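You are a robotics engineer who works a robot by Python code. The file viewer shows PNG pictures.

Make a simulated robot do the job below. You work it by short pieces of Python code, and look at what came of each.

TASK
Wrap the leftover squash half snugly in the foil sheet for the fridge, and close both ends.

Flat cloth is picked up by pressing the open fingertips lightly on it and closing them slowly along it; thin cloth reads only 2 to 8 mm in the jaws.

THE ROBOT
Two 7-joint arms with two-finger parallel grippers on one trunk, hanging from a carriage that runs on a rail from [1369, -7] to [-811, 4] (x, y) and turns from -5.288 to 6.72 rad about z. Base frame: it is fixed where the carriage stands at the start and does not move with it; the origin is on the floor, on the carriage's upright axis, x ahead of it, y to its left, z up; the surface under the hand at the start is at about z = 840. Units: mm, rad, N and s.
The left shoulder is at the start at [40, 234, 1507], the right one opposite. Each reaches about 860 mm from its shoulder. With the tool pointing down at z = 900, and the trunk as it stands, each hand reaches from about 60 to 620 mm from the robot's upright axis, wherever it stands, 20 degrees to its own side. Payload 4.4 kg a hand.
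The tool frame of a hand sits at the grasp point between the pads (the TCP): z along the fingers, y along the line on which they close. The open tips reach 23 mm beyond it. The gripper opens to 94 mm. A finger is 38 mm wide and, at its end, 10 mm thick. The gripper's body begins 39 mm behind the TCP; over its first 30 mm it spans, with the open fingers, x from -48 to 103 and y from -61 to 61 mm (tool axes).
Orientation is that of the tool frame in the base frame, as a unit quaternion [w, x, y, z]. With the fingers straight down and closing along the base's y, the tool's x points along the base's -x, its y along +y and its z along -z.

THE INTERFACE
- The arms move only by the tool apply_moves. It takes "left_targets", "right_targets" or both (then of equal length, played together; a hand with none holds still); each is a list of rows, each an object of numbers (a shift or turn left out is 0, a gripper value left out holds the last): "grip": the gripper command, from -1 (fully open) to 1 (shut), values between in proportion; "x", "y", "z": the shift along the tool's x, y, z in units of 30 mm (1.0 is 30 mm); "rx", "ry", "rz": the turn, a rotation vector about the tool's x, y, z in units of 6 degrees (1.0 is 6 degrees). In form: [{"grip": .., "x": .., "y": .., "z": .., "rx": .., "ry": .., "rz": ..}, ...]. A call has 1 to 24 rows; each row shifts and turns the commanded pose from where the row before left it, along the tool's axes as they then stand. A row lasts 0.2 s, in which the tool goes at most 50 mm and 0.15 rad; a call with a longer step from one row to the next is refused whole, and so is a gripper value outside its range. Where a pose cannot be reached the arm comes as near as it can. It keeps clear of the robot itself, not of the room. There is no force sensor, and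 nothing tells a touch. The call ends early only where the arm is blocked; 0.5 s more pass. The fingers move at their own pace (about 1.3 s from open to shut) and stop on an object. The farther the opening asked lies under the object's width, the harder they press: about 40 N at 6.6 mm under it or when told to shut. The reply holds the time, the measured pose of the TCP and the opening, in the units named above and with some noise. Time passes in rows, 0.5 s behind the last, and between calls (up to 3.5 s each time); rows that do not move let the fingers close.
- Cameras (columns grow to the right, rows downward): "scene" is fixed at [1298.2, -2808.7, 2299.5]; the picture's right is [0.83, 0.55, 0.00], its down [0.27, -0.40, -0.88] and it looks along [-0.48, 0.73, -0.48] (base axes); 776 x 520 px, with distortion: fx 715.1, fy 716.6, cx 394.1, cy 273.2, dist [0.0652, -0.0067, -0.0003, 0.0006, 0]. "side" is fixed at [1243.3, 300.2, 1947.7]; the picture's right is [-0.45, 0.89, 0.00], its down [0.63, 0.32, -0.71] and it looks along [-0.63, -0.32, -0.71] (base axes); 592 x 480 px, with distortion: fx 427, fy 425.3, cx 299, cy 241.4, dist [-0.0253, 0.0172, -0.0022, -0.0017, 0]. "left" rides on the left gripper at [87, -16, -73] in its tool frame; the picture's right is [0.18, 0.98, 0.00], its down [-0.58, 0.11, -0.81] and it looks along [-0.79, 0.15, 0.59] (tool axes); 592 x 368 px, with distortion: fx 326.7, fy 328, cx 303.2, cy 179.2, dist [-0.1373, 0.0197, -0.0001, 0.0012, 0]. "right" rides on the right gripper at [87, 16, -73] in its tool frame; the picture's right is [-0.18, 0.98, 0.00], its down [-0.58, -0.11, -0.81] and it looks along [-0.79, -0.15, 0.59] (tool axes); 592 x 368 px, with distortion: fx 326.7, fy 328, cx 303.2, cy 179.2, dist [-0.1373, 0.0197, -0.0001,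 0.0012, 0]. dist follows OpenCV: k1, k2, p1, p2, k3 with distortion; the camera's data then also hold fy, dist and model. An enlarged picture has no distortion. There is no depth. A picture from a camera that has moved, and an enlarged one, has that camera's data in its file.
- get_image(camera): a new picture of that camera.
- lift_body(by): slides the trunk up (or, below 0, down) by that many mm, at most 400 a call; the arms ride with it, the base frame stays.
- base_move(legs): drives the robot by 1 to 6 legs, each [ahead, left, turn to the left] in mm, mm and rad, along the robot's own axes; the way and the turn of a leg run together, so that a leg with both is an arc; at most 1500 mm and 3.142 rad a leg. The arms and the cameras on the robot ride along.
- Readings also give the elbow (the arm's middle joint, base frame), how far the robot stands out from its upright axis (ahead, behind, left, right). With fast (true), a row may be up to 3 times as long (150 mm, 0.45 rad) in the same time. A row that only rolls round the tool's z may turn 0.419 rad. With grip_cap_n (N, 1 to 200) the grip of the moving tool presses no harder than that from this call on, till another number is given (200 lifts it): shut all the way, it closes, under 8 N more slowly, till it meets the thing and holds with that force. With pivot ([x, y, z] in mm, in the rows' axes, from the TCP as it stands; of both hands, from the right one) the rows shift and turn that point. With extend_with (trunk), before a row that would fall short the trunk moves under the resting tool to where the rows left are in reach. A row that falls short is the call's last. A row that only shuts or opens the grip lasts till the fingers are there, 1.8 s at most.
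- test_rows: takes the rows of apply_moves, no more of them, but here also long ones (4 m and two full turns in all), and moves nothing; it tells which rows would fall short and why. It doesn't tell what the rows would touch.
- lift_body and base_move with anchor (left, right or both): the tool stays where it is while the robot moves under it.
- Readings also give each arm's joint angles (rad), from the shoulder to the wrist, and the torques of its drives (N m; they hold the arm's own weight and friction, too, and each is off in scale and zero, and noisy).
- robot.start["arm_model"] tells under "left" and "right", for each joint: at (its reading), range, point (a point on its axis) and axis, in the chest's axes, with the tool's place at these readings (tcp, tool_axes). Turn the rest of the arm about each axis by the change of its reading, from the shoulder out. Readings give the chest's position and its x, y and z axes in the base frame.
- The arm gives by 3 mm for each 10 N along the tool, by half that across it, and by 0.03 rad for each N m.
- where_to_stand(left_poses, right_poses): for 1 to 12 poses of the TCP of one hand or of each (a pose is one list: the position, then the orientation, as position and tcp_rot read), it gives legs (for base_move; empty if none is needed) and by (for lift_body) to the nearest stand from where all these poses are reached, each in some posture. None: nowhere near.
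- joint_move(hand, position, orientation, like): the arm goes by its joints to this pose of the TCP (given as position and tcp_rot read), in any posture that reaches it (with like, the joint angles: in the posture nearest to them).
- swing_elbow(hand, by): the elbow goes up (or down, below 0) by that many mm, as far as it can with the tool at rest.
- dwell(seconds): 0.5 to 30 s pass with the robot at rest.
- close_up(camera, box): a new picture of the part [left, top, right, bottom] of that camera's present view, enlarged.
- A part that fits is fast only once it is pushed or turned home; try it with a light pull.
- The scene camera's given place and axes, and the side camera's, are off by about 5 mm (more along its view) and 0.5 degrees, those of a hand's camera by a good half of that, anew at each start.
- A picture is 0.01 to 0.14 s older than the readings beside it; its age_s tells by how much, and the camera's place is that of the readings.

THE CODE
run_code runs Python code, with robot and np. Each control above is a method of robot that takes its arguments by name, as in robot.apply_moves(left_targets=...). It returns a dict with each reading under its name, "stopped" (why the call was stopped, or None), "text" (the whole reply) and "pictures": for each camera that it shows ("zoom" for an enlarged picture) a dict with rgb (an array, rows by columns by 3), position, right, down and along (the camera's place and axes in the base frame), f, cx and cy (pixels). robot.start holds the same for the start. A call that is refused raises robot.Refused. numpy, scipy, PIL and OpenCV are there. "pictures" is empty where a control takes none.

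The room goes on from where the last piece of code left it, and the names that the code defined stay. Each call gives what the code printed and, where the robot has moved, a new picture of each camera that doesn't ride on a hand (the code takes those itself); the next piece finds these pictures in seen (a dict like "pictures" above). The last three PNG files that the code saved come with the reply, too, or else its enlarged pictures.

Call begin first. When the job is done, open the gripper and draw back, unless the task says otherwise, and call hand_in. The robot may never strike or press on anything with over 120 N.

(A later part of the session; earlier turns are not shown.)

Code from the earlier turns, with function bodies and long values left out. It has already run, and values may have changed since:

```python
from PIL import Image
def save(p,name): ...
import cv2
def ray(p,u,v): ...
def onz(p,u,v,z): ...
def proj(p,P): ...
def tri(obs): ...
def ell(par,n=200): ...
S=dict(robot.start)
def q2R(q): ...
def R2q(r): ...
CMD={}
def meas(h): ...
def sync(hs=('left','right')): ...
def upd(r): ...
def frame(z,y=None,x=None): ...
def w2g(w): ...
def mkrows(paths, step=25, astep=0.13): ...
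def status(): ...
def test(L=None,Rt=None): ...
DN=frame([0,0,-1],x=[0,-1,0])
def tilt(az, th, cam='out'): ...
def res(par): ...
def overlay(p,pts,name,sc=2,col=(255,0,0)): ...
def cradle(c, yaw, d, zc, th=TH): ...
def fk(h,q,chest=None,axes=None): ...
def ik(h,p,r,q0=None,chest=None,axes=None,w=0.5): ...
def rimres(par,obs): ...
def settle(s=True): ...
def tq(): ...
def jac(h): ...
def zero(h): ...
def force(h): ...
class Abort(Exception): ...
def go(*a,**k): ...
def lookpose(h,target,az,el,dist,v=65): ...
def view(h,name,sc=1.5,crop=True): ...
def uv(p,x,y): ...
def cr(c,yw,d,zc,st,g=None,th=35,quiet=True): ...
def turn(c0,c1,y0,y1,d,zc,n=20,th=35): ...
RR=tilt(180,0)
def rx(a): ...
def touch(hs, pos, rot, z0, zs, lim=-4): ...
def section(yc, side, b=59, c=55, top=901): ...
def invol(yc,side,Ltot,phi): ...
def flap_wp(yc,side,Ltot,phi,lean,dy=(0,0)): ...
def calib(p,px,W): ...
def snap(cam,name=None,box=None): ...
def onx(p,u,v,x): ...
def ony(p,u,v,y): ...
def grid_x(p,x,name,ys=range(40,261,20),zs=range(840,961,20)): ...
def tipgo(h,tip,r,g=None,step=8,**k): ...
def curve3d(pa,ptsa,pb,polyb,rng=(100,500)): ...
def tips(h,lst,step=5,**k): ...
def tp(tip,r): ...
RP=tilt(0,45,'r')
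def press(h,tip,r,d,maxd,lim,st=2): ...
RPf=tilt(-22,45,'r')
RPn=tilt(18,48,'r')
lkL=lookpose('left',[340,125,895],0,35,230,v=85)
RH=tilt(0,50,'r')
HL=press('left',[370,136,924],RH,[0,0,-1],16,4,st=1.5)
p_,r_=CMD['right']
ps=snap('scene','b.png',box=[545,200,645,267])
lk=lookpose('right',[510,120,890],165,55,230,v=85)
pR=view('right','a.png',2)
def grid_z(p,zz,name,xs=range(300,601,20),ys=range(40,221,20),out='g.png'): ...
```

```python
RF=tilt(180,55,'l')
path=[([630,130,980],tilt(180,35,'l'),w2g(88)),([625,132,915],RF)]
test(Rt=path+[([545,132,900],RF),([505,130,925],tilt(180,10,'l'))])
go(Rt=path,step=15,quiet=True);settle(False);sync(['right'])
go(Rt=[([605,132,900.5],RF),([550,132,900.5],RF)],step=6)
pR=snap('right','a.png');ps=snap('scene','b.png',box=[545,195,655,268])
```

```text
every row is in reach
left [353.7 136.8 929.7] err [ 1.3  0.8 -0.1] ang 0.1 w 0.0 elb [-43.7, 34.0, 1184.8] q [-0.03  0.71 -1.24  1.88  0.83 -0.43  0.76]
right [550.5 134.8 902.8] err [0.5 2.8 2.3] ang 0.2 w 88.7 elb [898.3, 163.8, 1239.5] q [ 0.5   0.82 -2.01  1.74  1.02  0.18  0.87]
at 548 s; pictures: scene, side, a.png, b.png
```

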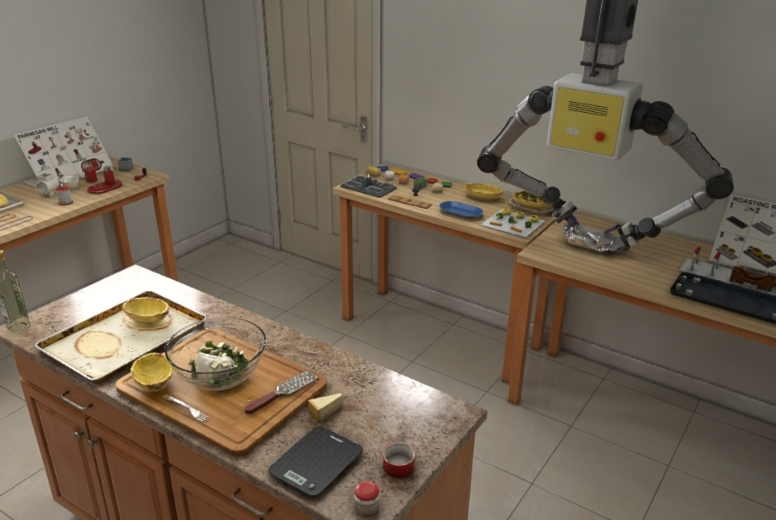

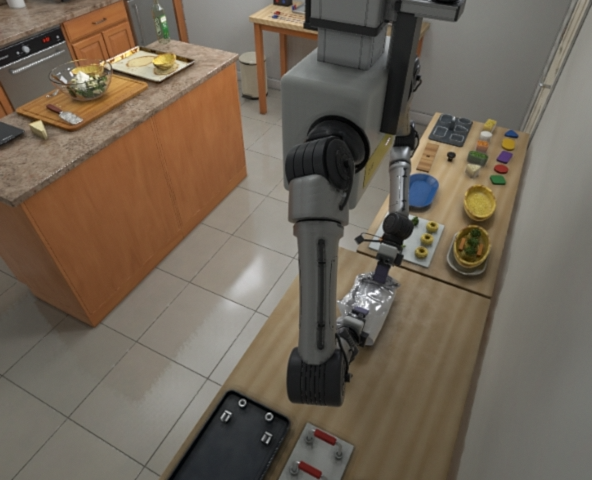

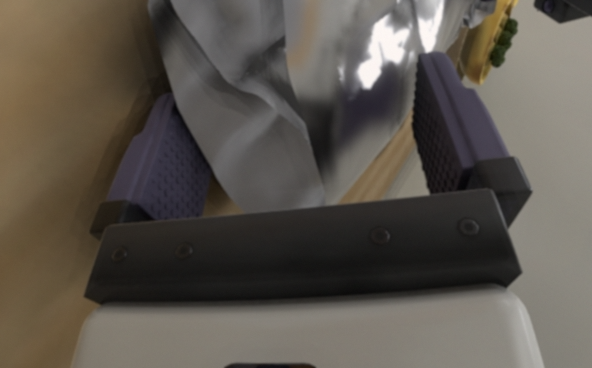

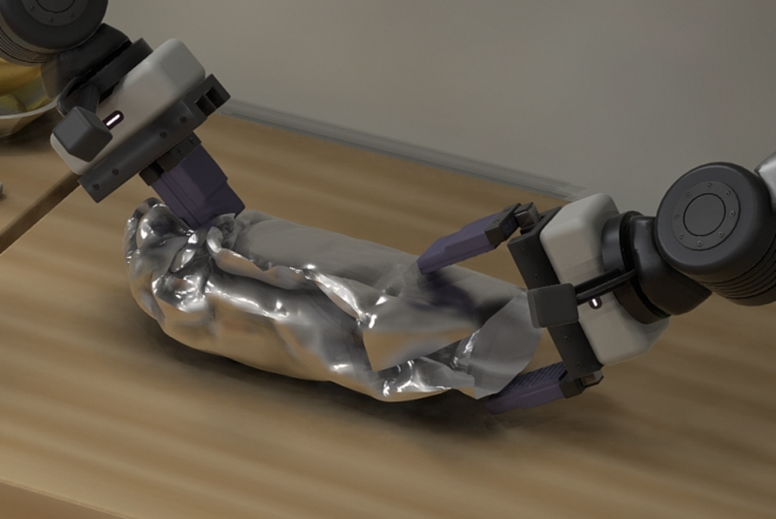

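```python
go(Rt=[([535,130,905],RF),([531,130,906],RF,w2g(4),12),(None,None,None,1)],step=5,quiet=True,grip_cap_n=40)
go(Rt=[(None,None,1)],quiet=True);print(S['right_grip_width'],force('left'))
pR=snap('right','a.png');ps=snap('scene','b.png',box=[545,195,655,268]);pL=snap('left','c.png')
```

```text
2.0 [ 1.6  0.5 -4.9]
at 558 s; pictures: scene, side, a.png, b.png, c.png
```

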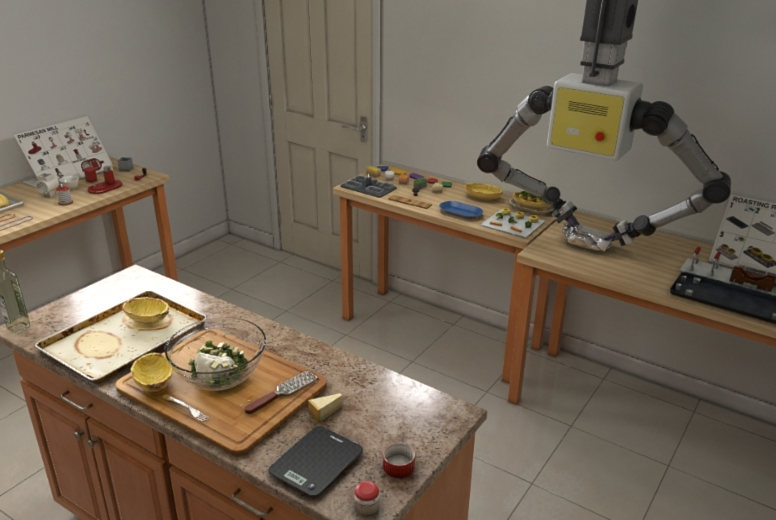

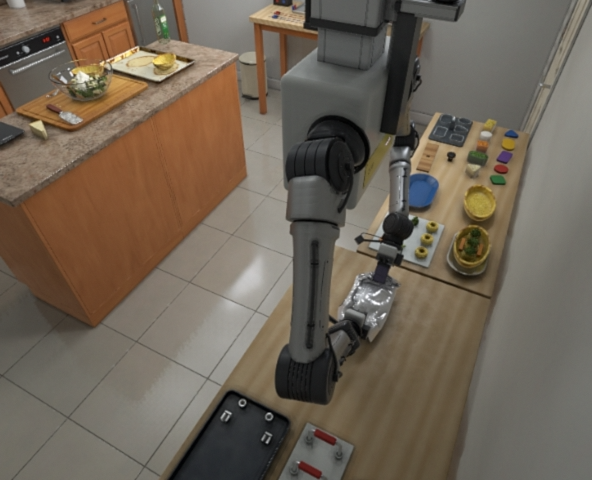

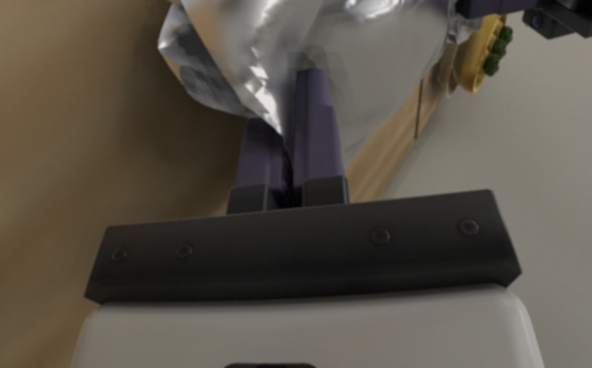

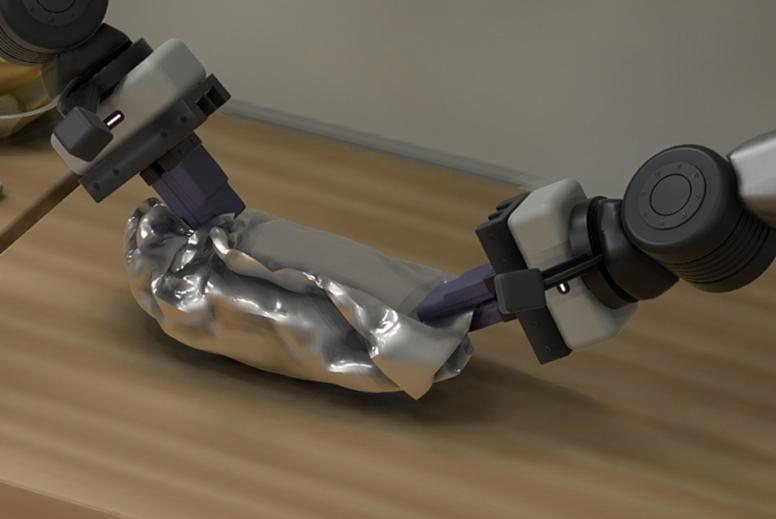

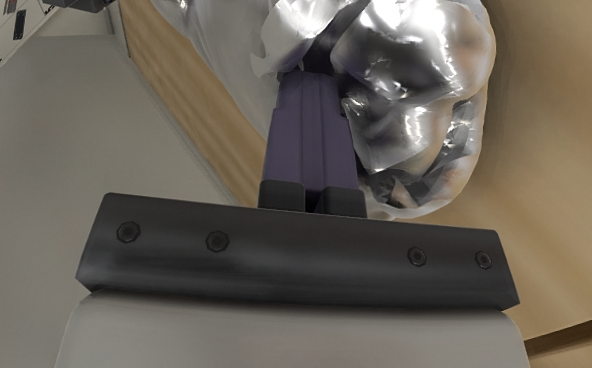

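```python
def bite(h,tcp,r,wopen,via=None):
    k='L' if h=='left' else 'Rt'
    go(**{k:[(None,None,w2g(wopen))]},quiet=True)
    go(**{k:[(v,r) for v in (via or [])]+[(tcp,r)]},step=6,quiet=True)
    go(**{k:[(None,None,w2g(4),8),(None,None,None,1)]},quiet=True);go(**{k:[(None,None,1)]},quiet=True);print('bite',S[h+'_grip_width'])
bite('right',[529,169,906],RF,76,via=[[533,132,902],[533,169,902]])
pR=snap('right','a.png')
bite('right',[527,95,906],RF,80,via=[[533,169,899],[533,95,899]])
pR=snap('right','c.png');ps=snap('scene','b.png',box=[545,195,655,268])
```

```text
bite 2.0
bite 2.0
at 584 s; pictures: scene, side, a.png, c.png, b.png
```

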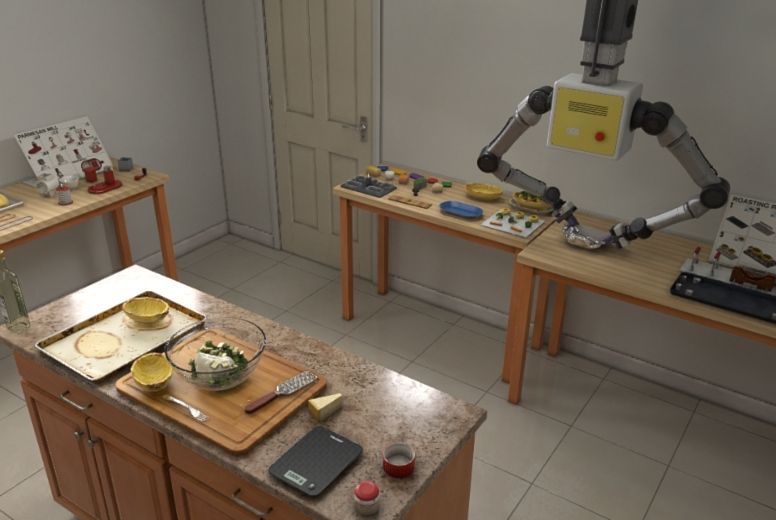

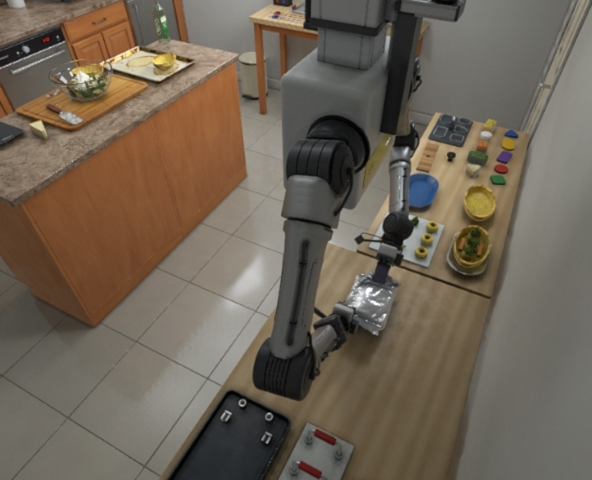

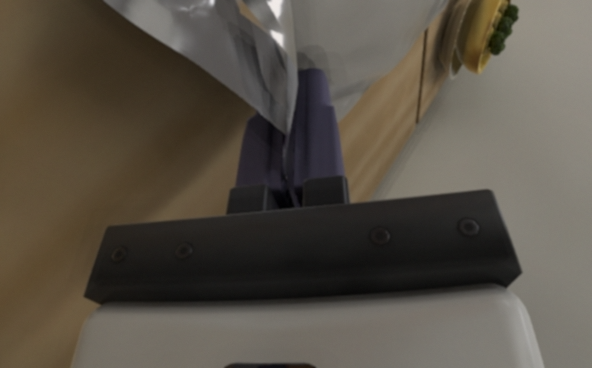

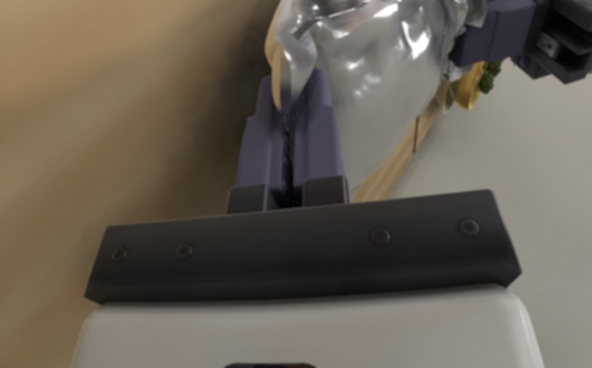

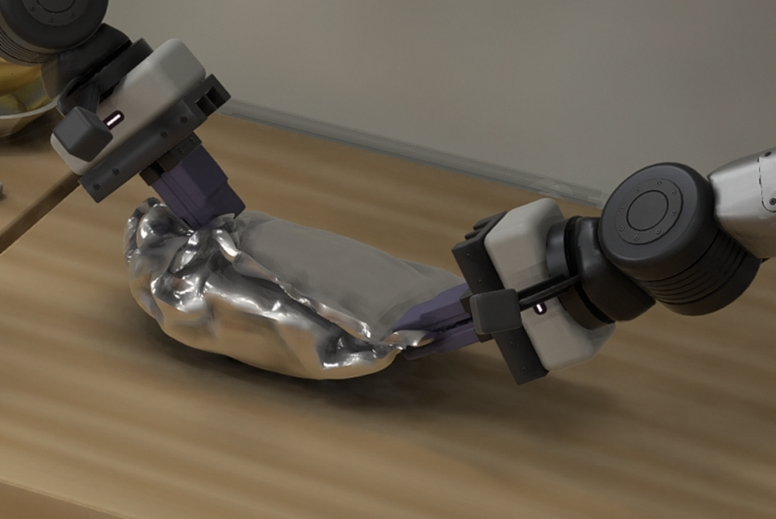

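```python
bite('right',[530,135,906],RF,60,via=[[533,97,902],[533,135,902]])
for tip,th in (([507,134,896],40),([503,133,899],22),([499,132,903],4),([496,131,907],-14),([494,131,910],-26)):
    zero('right');tipgo('right',tip,tilt(180,th,'l'),step=3,astep=.05,quiet=True);print(th,force('right'),force('left'))
pR=snap('right','a.png');ps=snap('scene','b.png',box=[545,190,655,263]);pL=snap('left','c.png')
```

```text
bite 2.1
40 [ 0.5 -3.2  2.1] [ 1.7  0.3 -4. ]
22 [-4.1 -0.2 -1.7] [ 3.5  0.8 -5.6]
4 [-0.9 -2.   2.6] [ 3.4  1.  -5.4]
-14 [-5.9  3.3 -6.6] [ 2.8  0.6 -4.5]
-26 [-1.7  0.5  1.9] [ 1.4  0.1 -2.3]
at 600 s; pictures: scene, side, a.png, b.png, c.png
```

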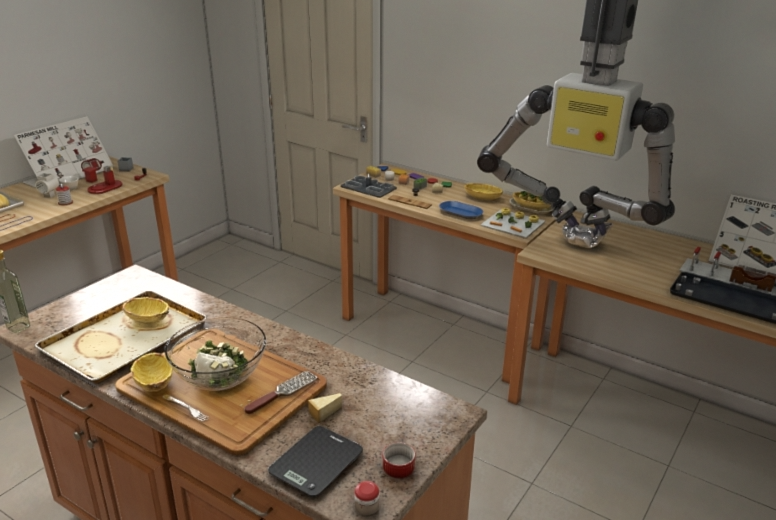

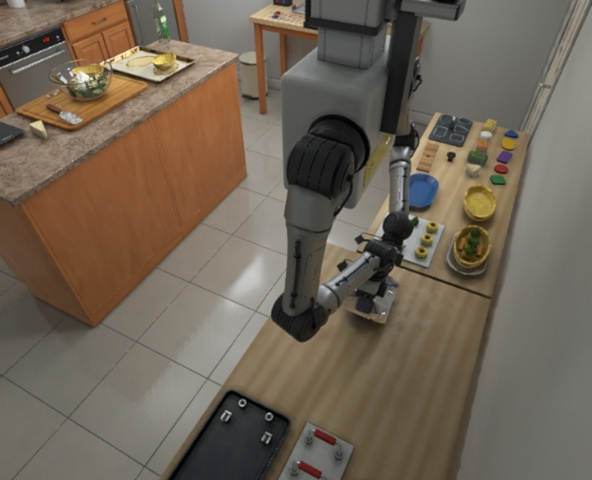

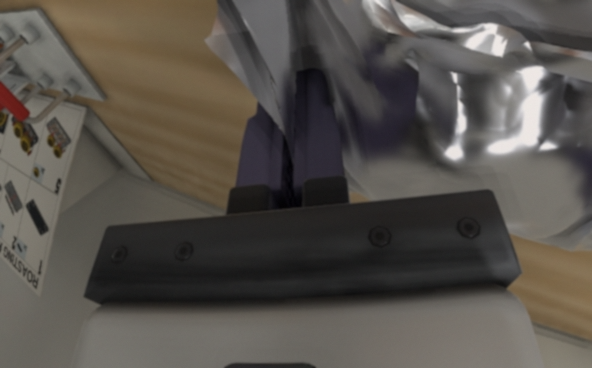

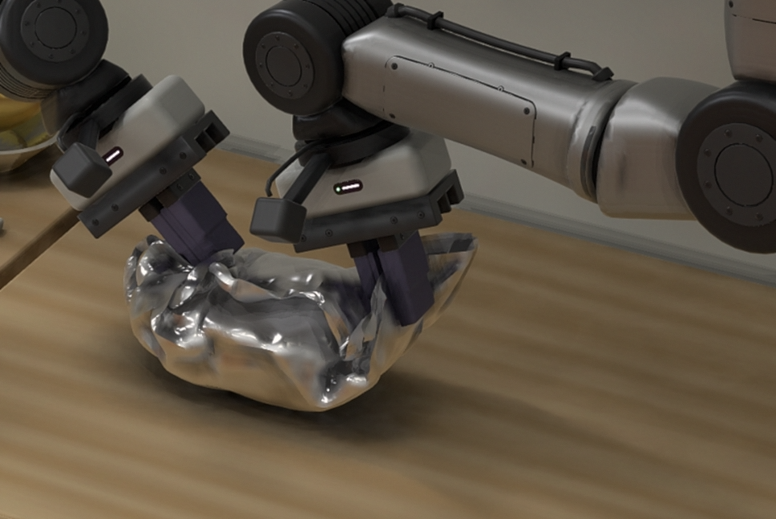

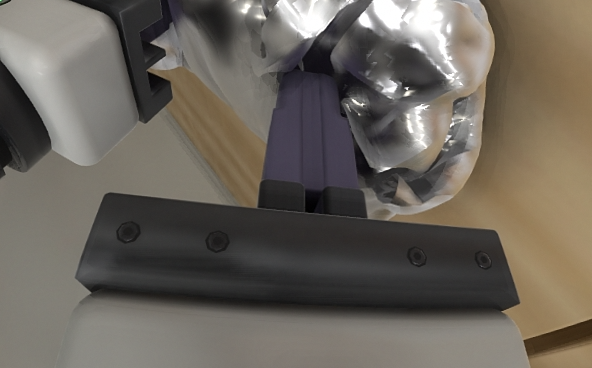

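```python
go(Rt=[(None,None,w2g(12))],quiet=True)
tips('right',[([486,131,930],tilt(180,-18,'l')),([482,131,965],tilt(180,-8,'l')),([540,131,1000],tilt(180,20,'l'))],step=8,quiet=True)
lk=lookpose('right',[500,130,900],180,28,240,v=85)
go(Rt=[(lk[0],lk[1],-1)],step=20,quiet=True);settle(False)
pR=view('right','a.png',2);ps=snap('scene','b.png',box=[545,200,645,267]);pd=snap('side','c.png',box=[330,255,420,345])
```

```text
at 609 s; pictures: scene, side, a.png, b.png, c.png
```

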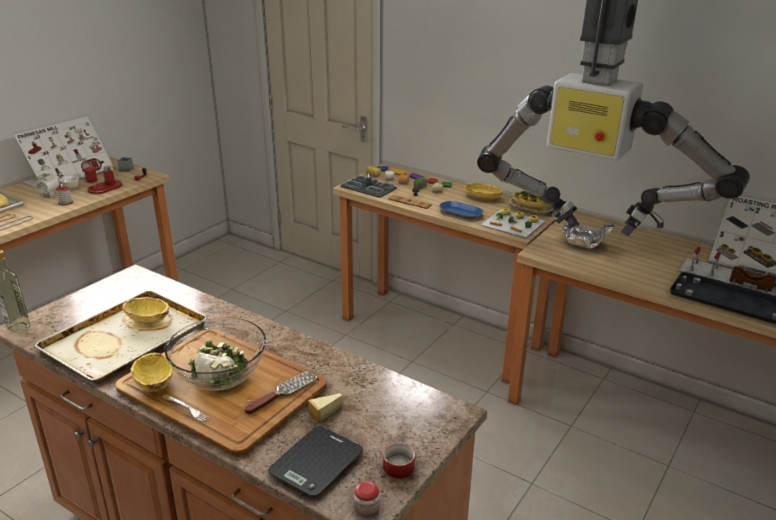

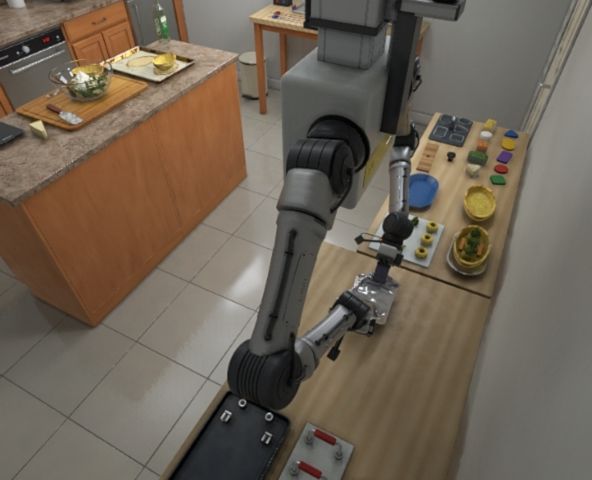

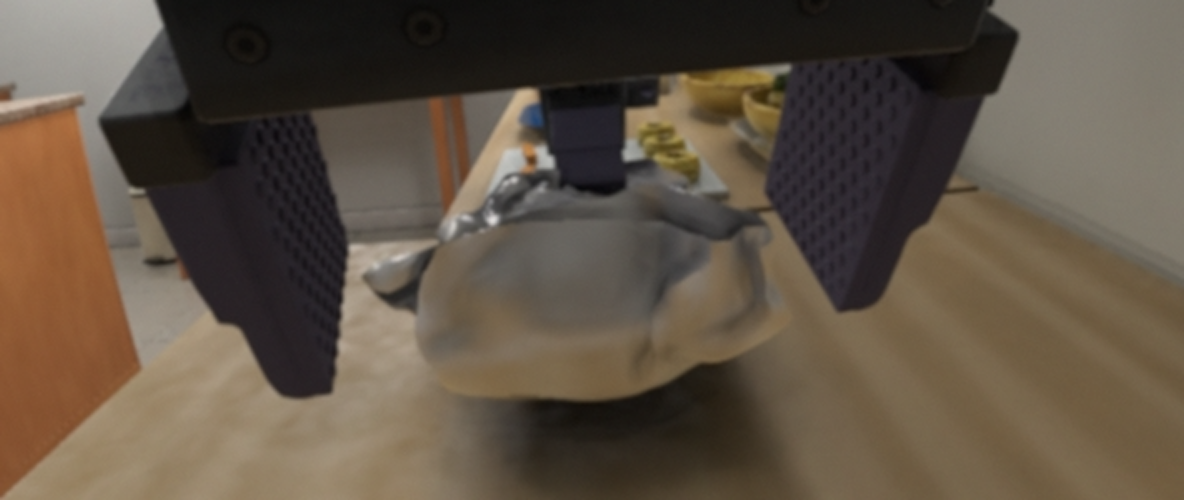

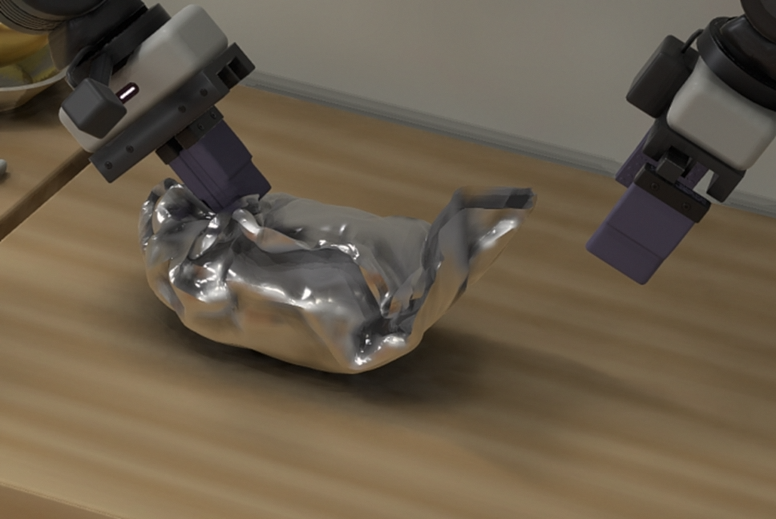

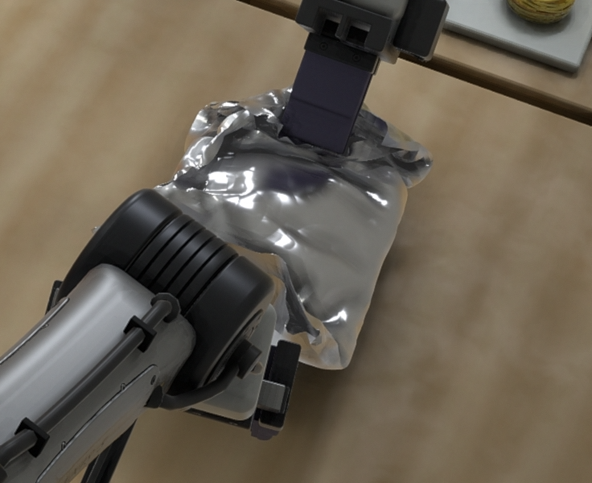

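```python
go(Rt=[(tp([565,135,925],tilt(180,40)),tilt(180,40),w2g(52))],step=12,quiet=True);settle(False);sync(['right'])
for tip,th in (([540,135,903],40),([520,135,908],38),([503,134,915],32),([487,133,920],22),([472,132,920],12)):
    zero('right');tipgo('right',tip,tilt(180,th),step=4,astep=.06,quiet=True);print(tip,force('right'),force('left'))
    if tip[0]==503: ps=snap('scene','c.png',box=[545,200,645,267])
press('right',[470,132,919],tilt(180,12),[0,0,-1],24,6)
ps=snap('scene','b.png',box=[545,200,645,267]);pR=view('right','a.png',2)
```

```text
[540, 135, 903] [-1.  -0.3 -0.5] [ 2.1  0.8 -4.5]
[520, 135, 908] [-2.   0.4 -0.5] [ 2.6  0.9 -4.8]
[503, 134, 915] [-2.6  0.2 -0.6] [ 1.6  0.6 -3.6]
[487, 133, 920] [-3.4 -0.3 -4.2] [ 0.8  0.4 -2.7]
[472, 132, 920] [-3.   0.8  1.1] [ 1.7  0.6 -3.8]
right pressed to [470. 132. 901.] f 12.5
at 625 s; pictures: scene, side, c.png, b.png, a.png
```

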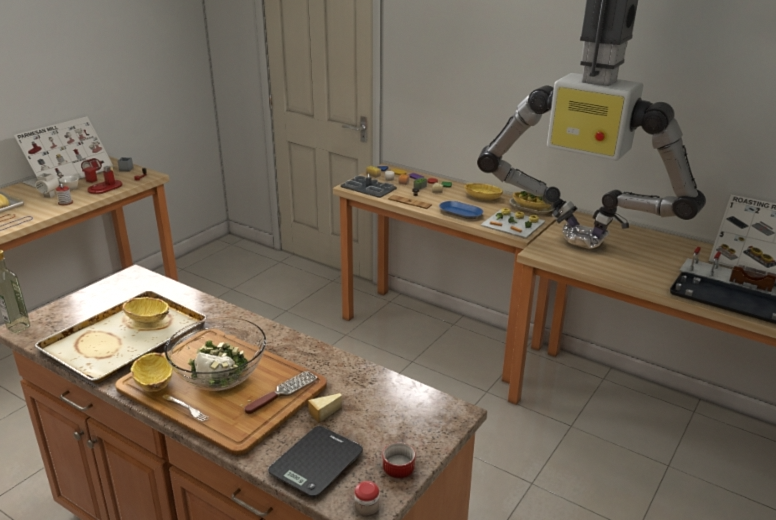

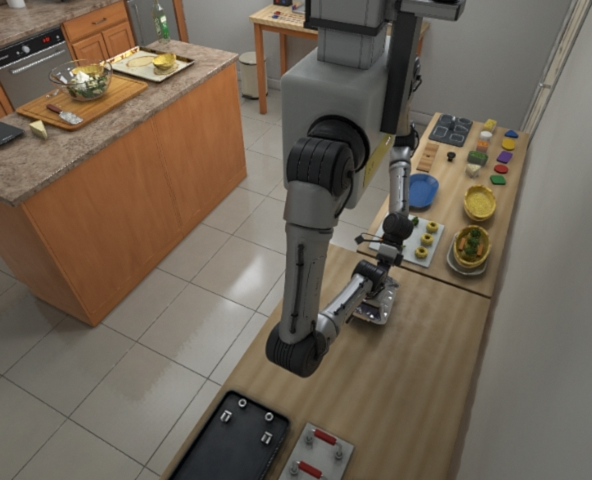

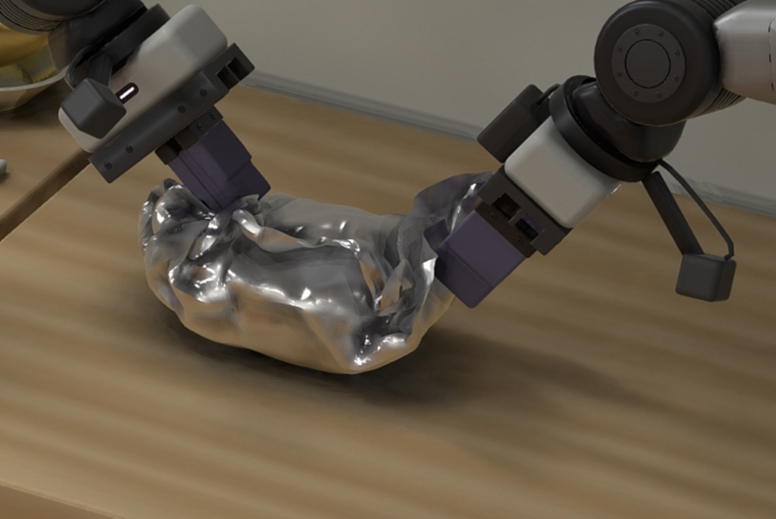

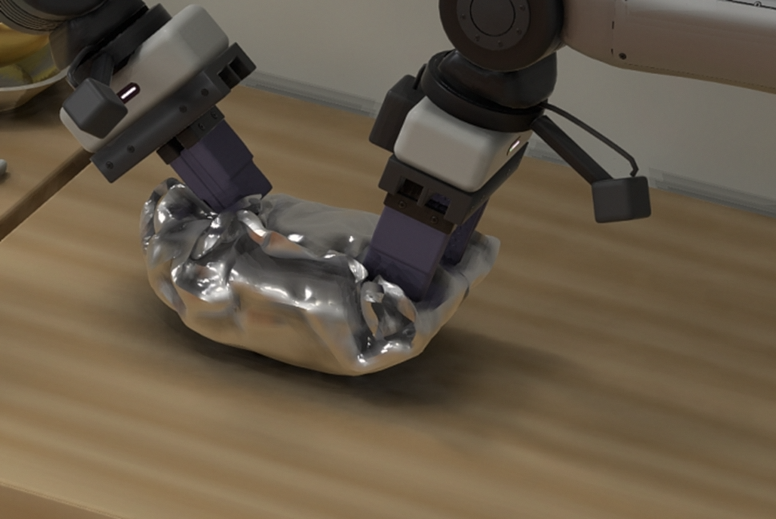

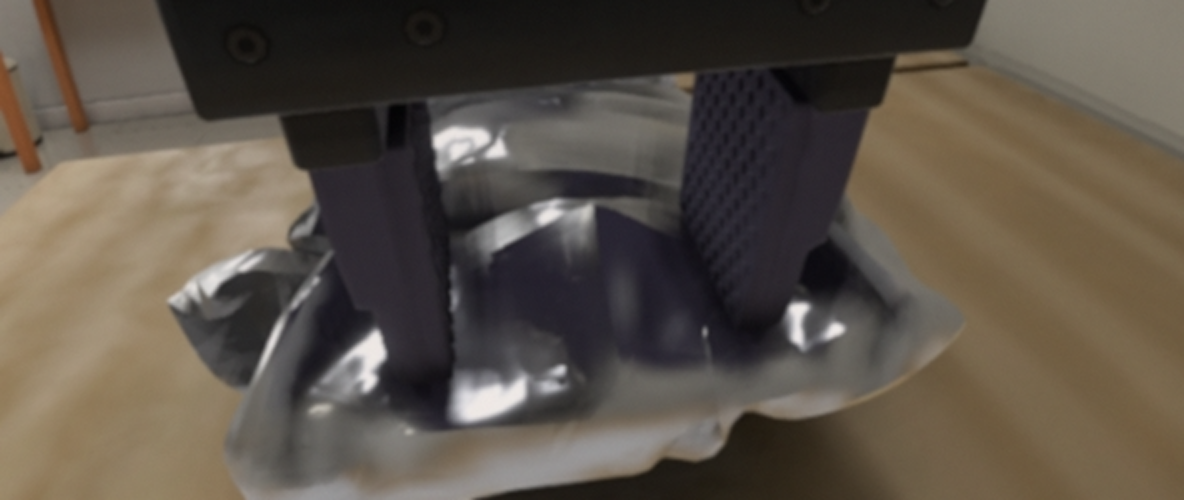

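```python
tipgo('right',[470,132,935],tilt(180,12),step=8,quiet=True)
go(Rt=[(None,None,w2g(6))],quiet=True)
press('right',[468,131,922],tilt(180,12),[0,0,-1],24,6)
tips('right',[([475,131,960],tilt(180,12))],step=10,quiet=True)
tips('left',[([366,136,945],RH),([320,130,990],RH)],step=10,quiet=True)
lkL=lookpose('left',[400,125,895],10,45,260,v=80);lkR=lookpose('right',[430,125,895],170,45,280,v=80);print(lkL[0],lkR[0])
go(L=[(lkL[0],lkL[1],-1)],Rt=[(lkR[0],lkR[1],-1)],step=20,quiet=True);settle()
pL=view('left','a.png',2);pR=view('right','c.png',2);ps=snap('scene','b.png',box=[545,205,630,262])
```

```text
right pressed to [468. 131. 906.] f 9.2
[ 314.7  113.3 1019. ] [ 528.2  105.3 1033.3]
at 640 s; pictures: scene, side, a.png, c.png, b.png
```

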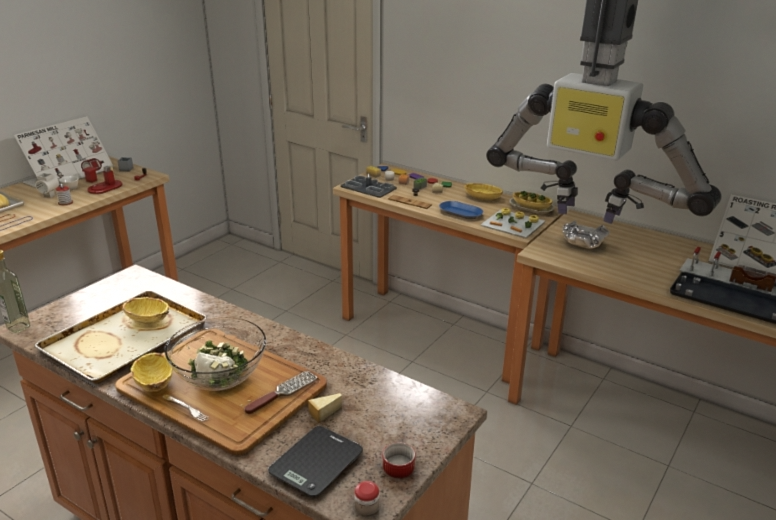

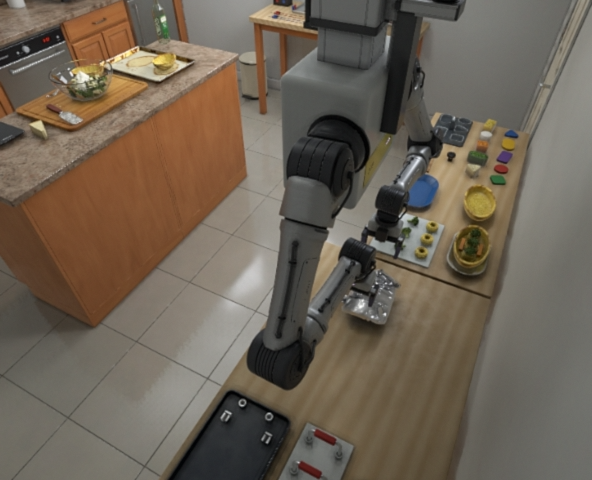

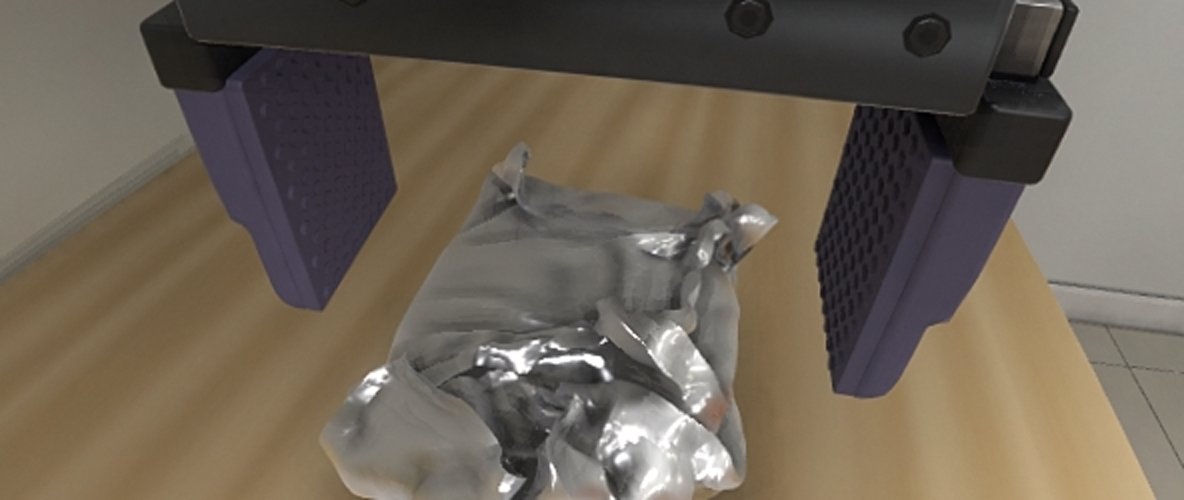

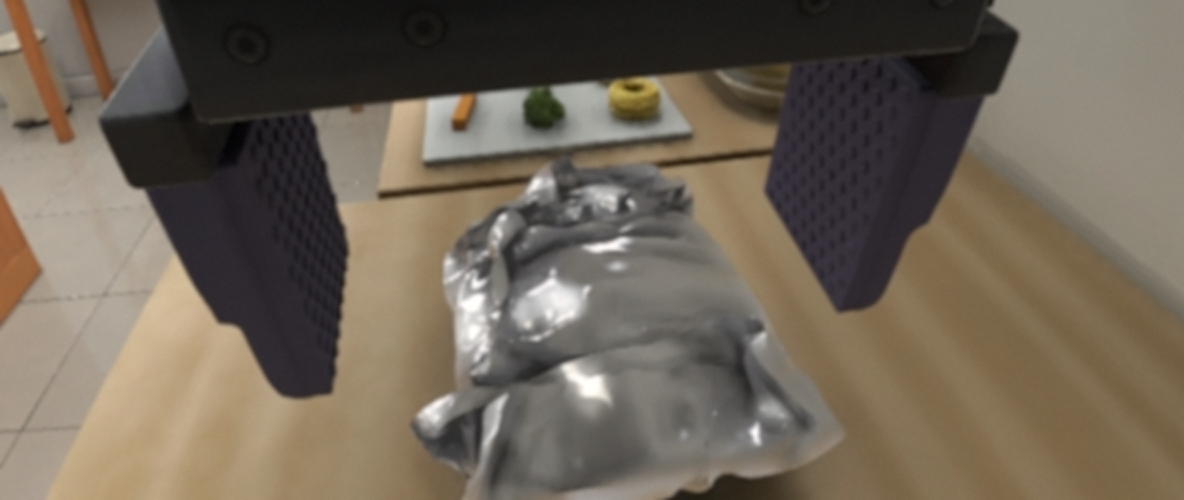

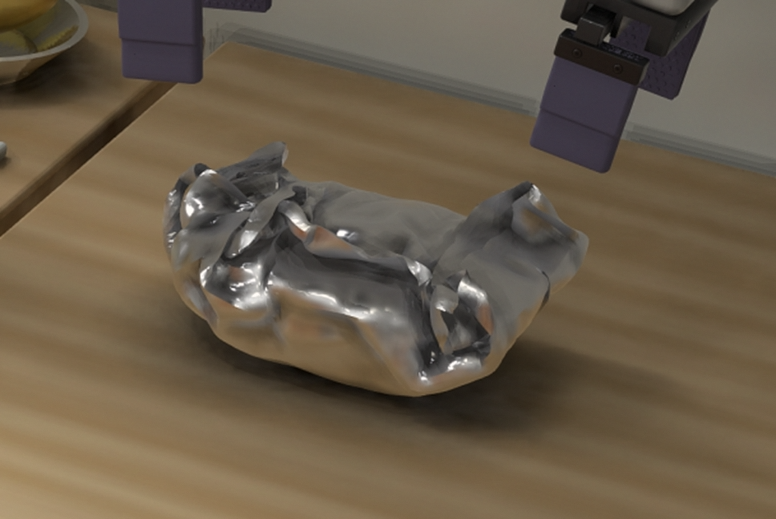

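```python
lkL=lookpose('left',[412,130,895],90,80,300,v=75);print(lkL[0],ik('left',*lkL))
go(L=[([340,110,1060],DN),lkL],Rt=[([640,150,1040],RR),(None,)],step=22,quiet=True);settle()
pL=view('left','a.png',2);pTop=pL
def outline(p,pts,name,out):
    im=np.array(Image.open(name));sc=p['_sc']
    for P in pts:
        u,v=proj(p,P);cv2.circle(im,(int((591-u+.5)*sc),int((p['_h']-1-v+.5)*sc)),1,(255,0,0),-1)
    Image.fromarray(im).save(out)
def sqpts(c,yaw=0):
    pts=[]
    for d in (0,14,26,36,44,51):
        k=np.sqrt(1-(d/60)**2);pts+=list(ell([c[0],c[1],894.5-d,77.5*k,58*k,np.radians(yaw)],90))
    return pts
outline(pL,ell([412,129,894.5,77.5,58,0],120),'a.png','a.png')
lkL=lookpose('left',[412,130,885],90,8,270,v=65);print(lkL[0],ik('left',*lkL))
test(L=[([400,20,1020],tilt(80,15)),lkL])
```

```text
[ 421.1  123.9 1085.8] (array([ 0.57,  0.17, -1.61,  2.08,  1.07, -1.96,  1.39]), 0.0, array([ 142.,  236., 1171.]))
[405.8 -23.9 937.9] (array([ 0.15,  0.11, -2.33,  1.65, -0.65, -1.96,  2.13]), 0.0, array([ 159.,   73., 1113.]))
every row is in reach
at 645 s; pictures: scene, side, a.png
```

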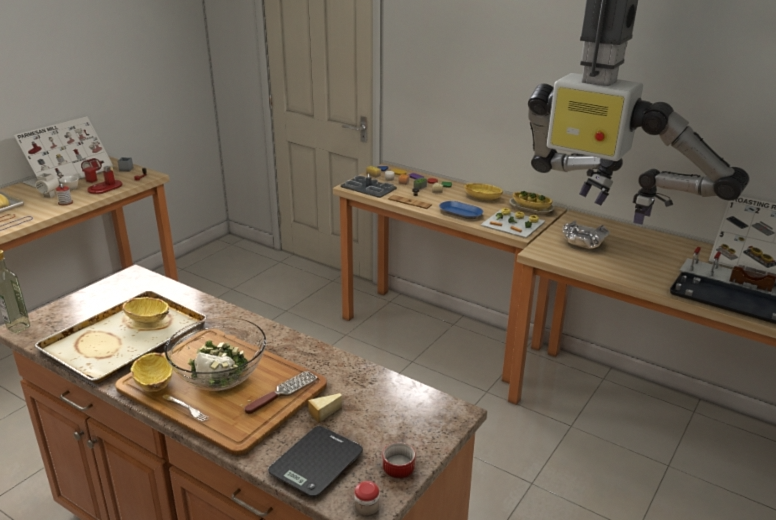

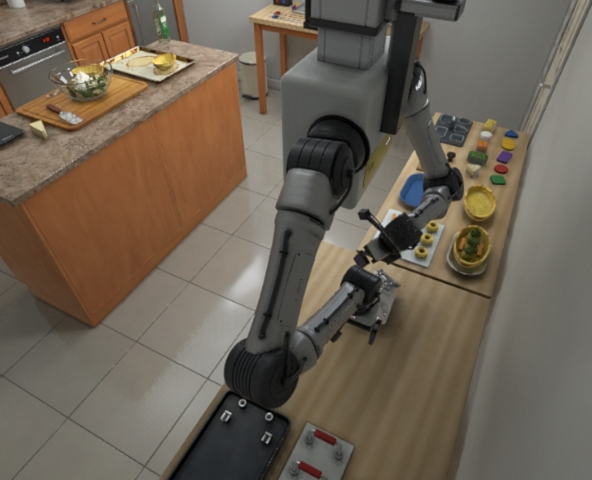

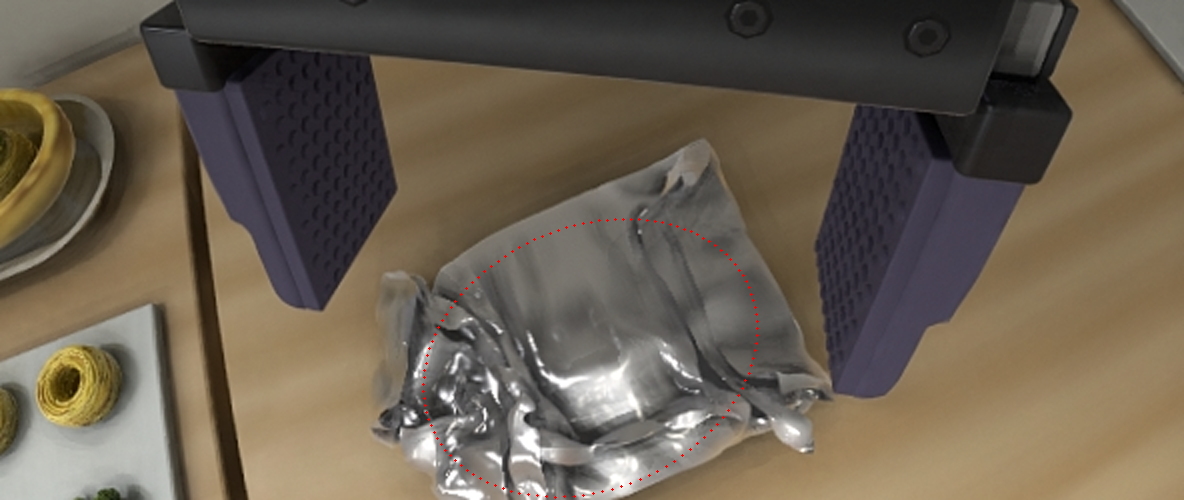

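```python
print([onz(pL,*uv(pL,x,y),905) for x,y in[(703,140),(830,395),(812,450),(385,273),(375,435),(440,490),(580,195),(640,480),(770,265),(378,350)]])
lkL=lookpose('left',[412,130,885],90,10,270,v=85)
lkR=lookpose('right',[412,130,885],180,10,280,v=85);print(lkL[0],lkR[0])
go(L=[([400,20,1020],tilt(80,15)),lkL],Rt=[(None,),lkR],step=22,quiet=True);settle()
pL=view('left','a.png',2);pR=view('right','b.png',2)
outline(pL,sqpts([412,131]),'a.png','a.png');outline(pR,sqpts([412,131]),'b.png','b.png')
```

```text
[array([500.5, 197.3, 905. ]), array([496.7,  69.6, 905. ]), array([479.5,  53.6, 905. ]), array([336.4, 195.1, 905. ]), array([313.1, 127.5, 905. ]), array([333.4,  96.8, 905. ]), array([434.7, 195. , 905. ]), array([411.1,  70.9, 905. ]), array([500. , 129.3, 905. ]), array([324.1, 162. , 905. ])]
[406.9 -21.4 937. ] [573.2 130.4 939.3]
at 649 s; pictures: scene, side, a.png, b.png
```

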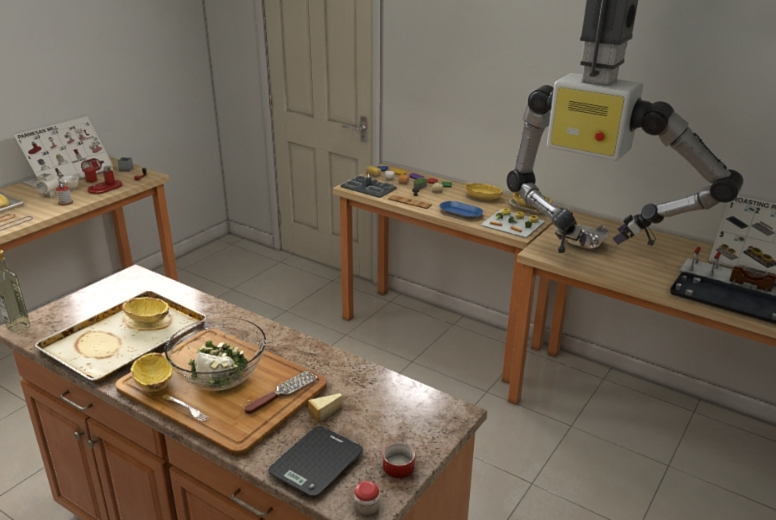

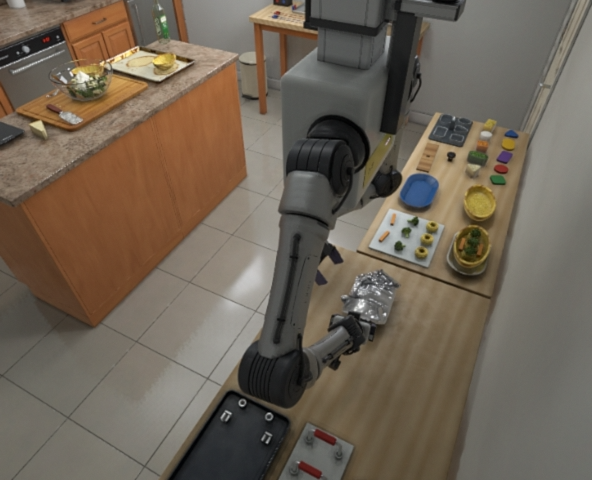

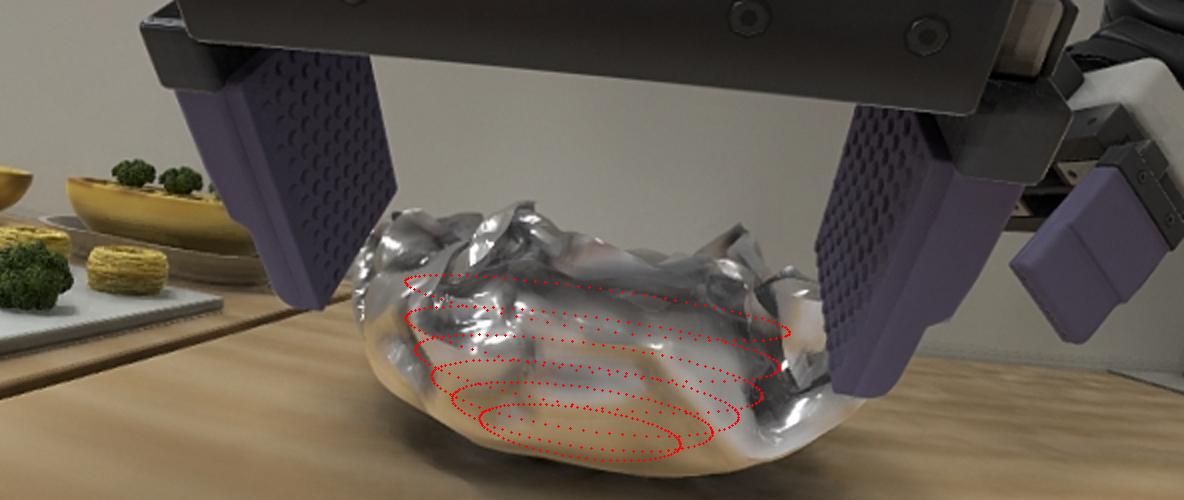

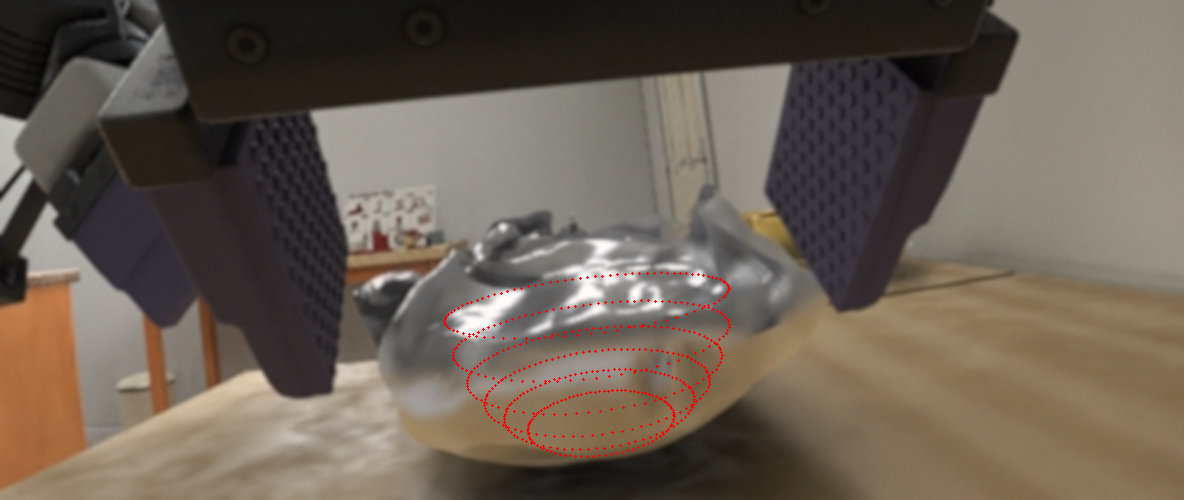

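```python
CC=np.array([411.,131.])
def rad(az,r,z,c=None):
    c=CC if c is None else c
    return [c[0]+r*np.cos(np.radians(az)),c[1]+r*np.sin(np.radians(az)),z]
def both(azR,r,z,lean,g=None,step=6,cl='r',cr_='l',azL=None):
    azL=azR+180 if azL is None else azL
    rl=tilt(azL+180,lean,cl);rr=tilt(azR+180,lean,cr_)
    go(L=[(tp(rad(azL,r,z),rl),rl,g)],Rt=[(tp(rad(azR,r,z),rr),rr,g)],step=step,quiet=True)
def squeeze(azR,r0,r1,z,lean,lim=7,dr=2.5,**k):
    both(azR,r0,z,lean,step=4,**k);zero('left');zero('right');u=np.array(rad(azR,1,0,c=[0,0]));r=r0
    while r>r1:
        r-=dr;both(azR,r,z,lean,step=3,**k);f=(force('left')@u-force('right')@u)/2
        if f>lim: break
    print('squeeze',azR,'r',r,'f',round(f,1));return r
go(L=[([340,20,1010],DN,1),([300,150,1010],DN)],Rt=[([580,110,1000],tilt(170,25,'out'),1),([540,70,1000],DN)],step=22,quiet=True)
both(-40,128,950,20,step=15);settle();both(-40,128,858,20,step=12)
r=squeeze(-40,92,62,858,20)
ps=snap('scene','b.png',box=[535,195,640,265]);pL=snap('left','a.png');pR=snap('right','c.png')
```

```text
squeeze -40 r 67.0 f 8.0
at 666 s; pictures: scene, side, b.png, a.png, c.png
```

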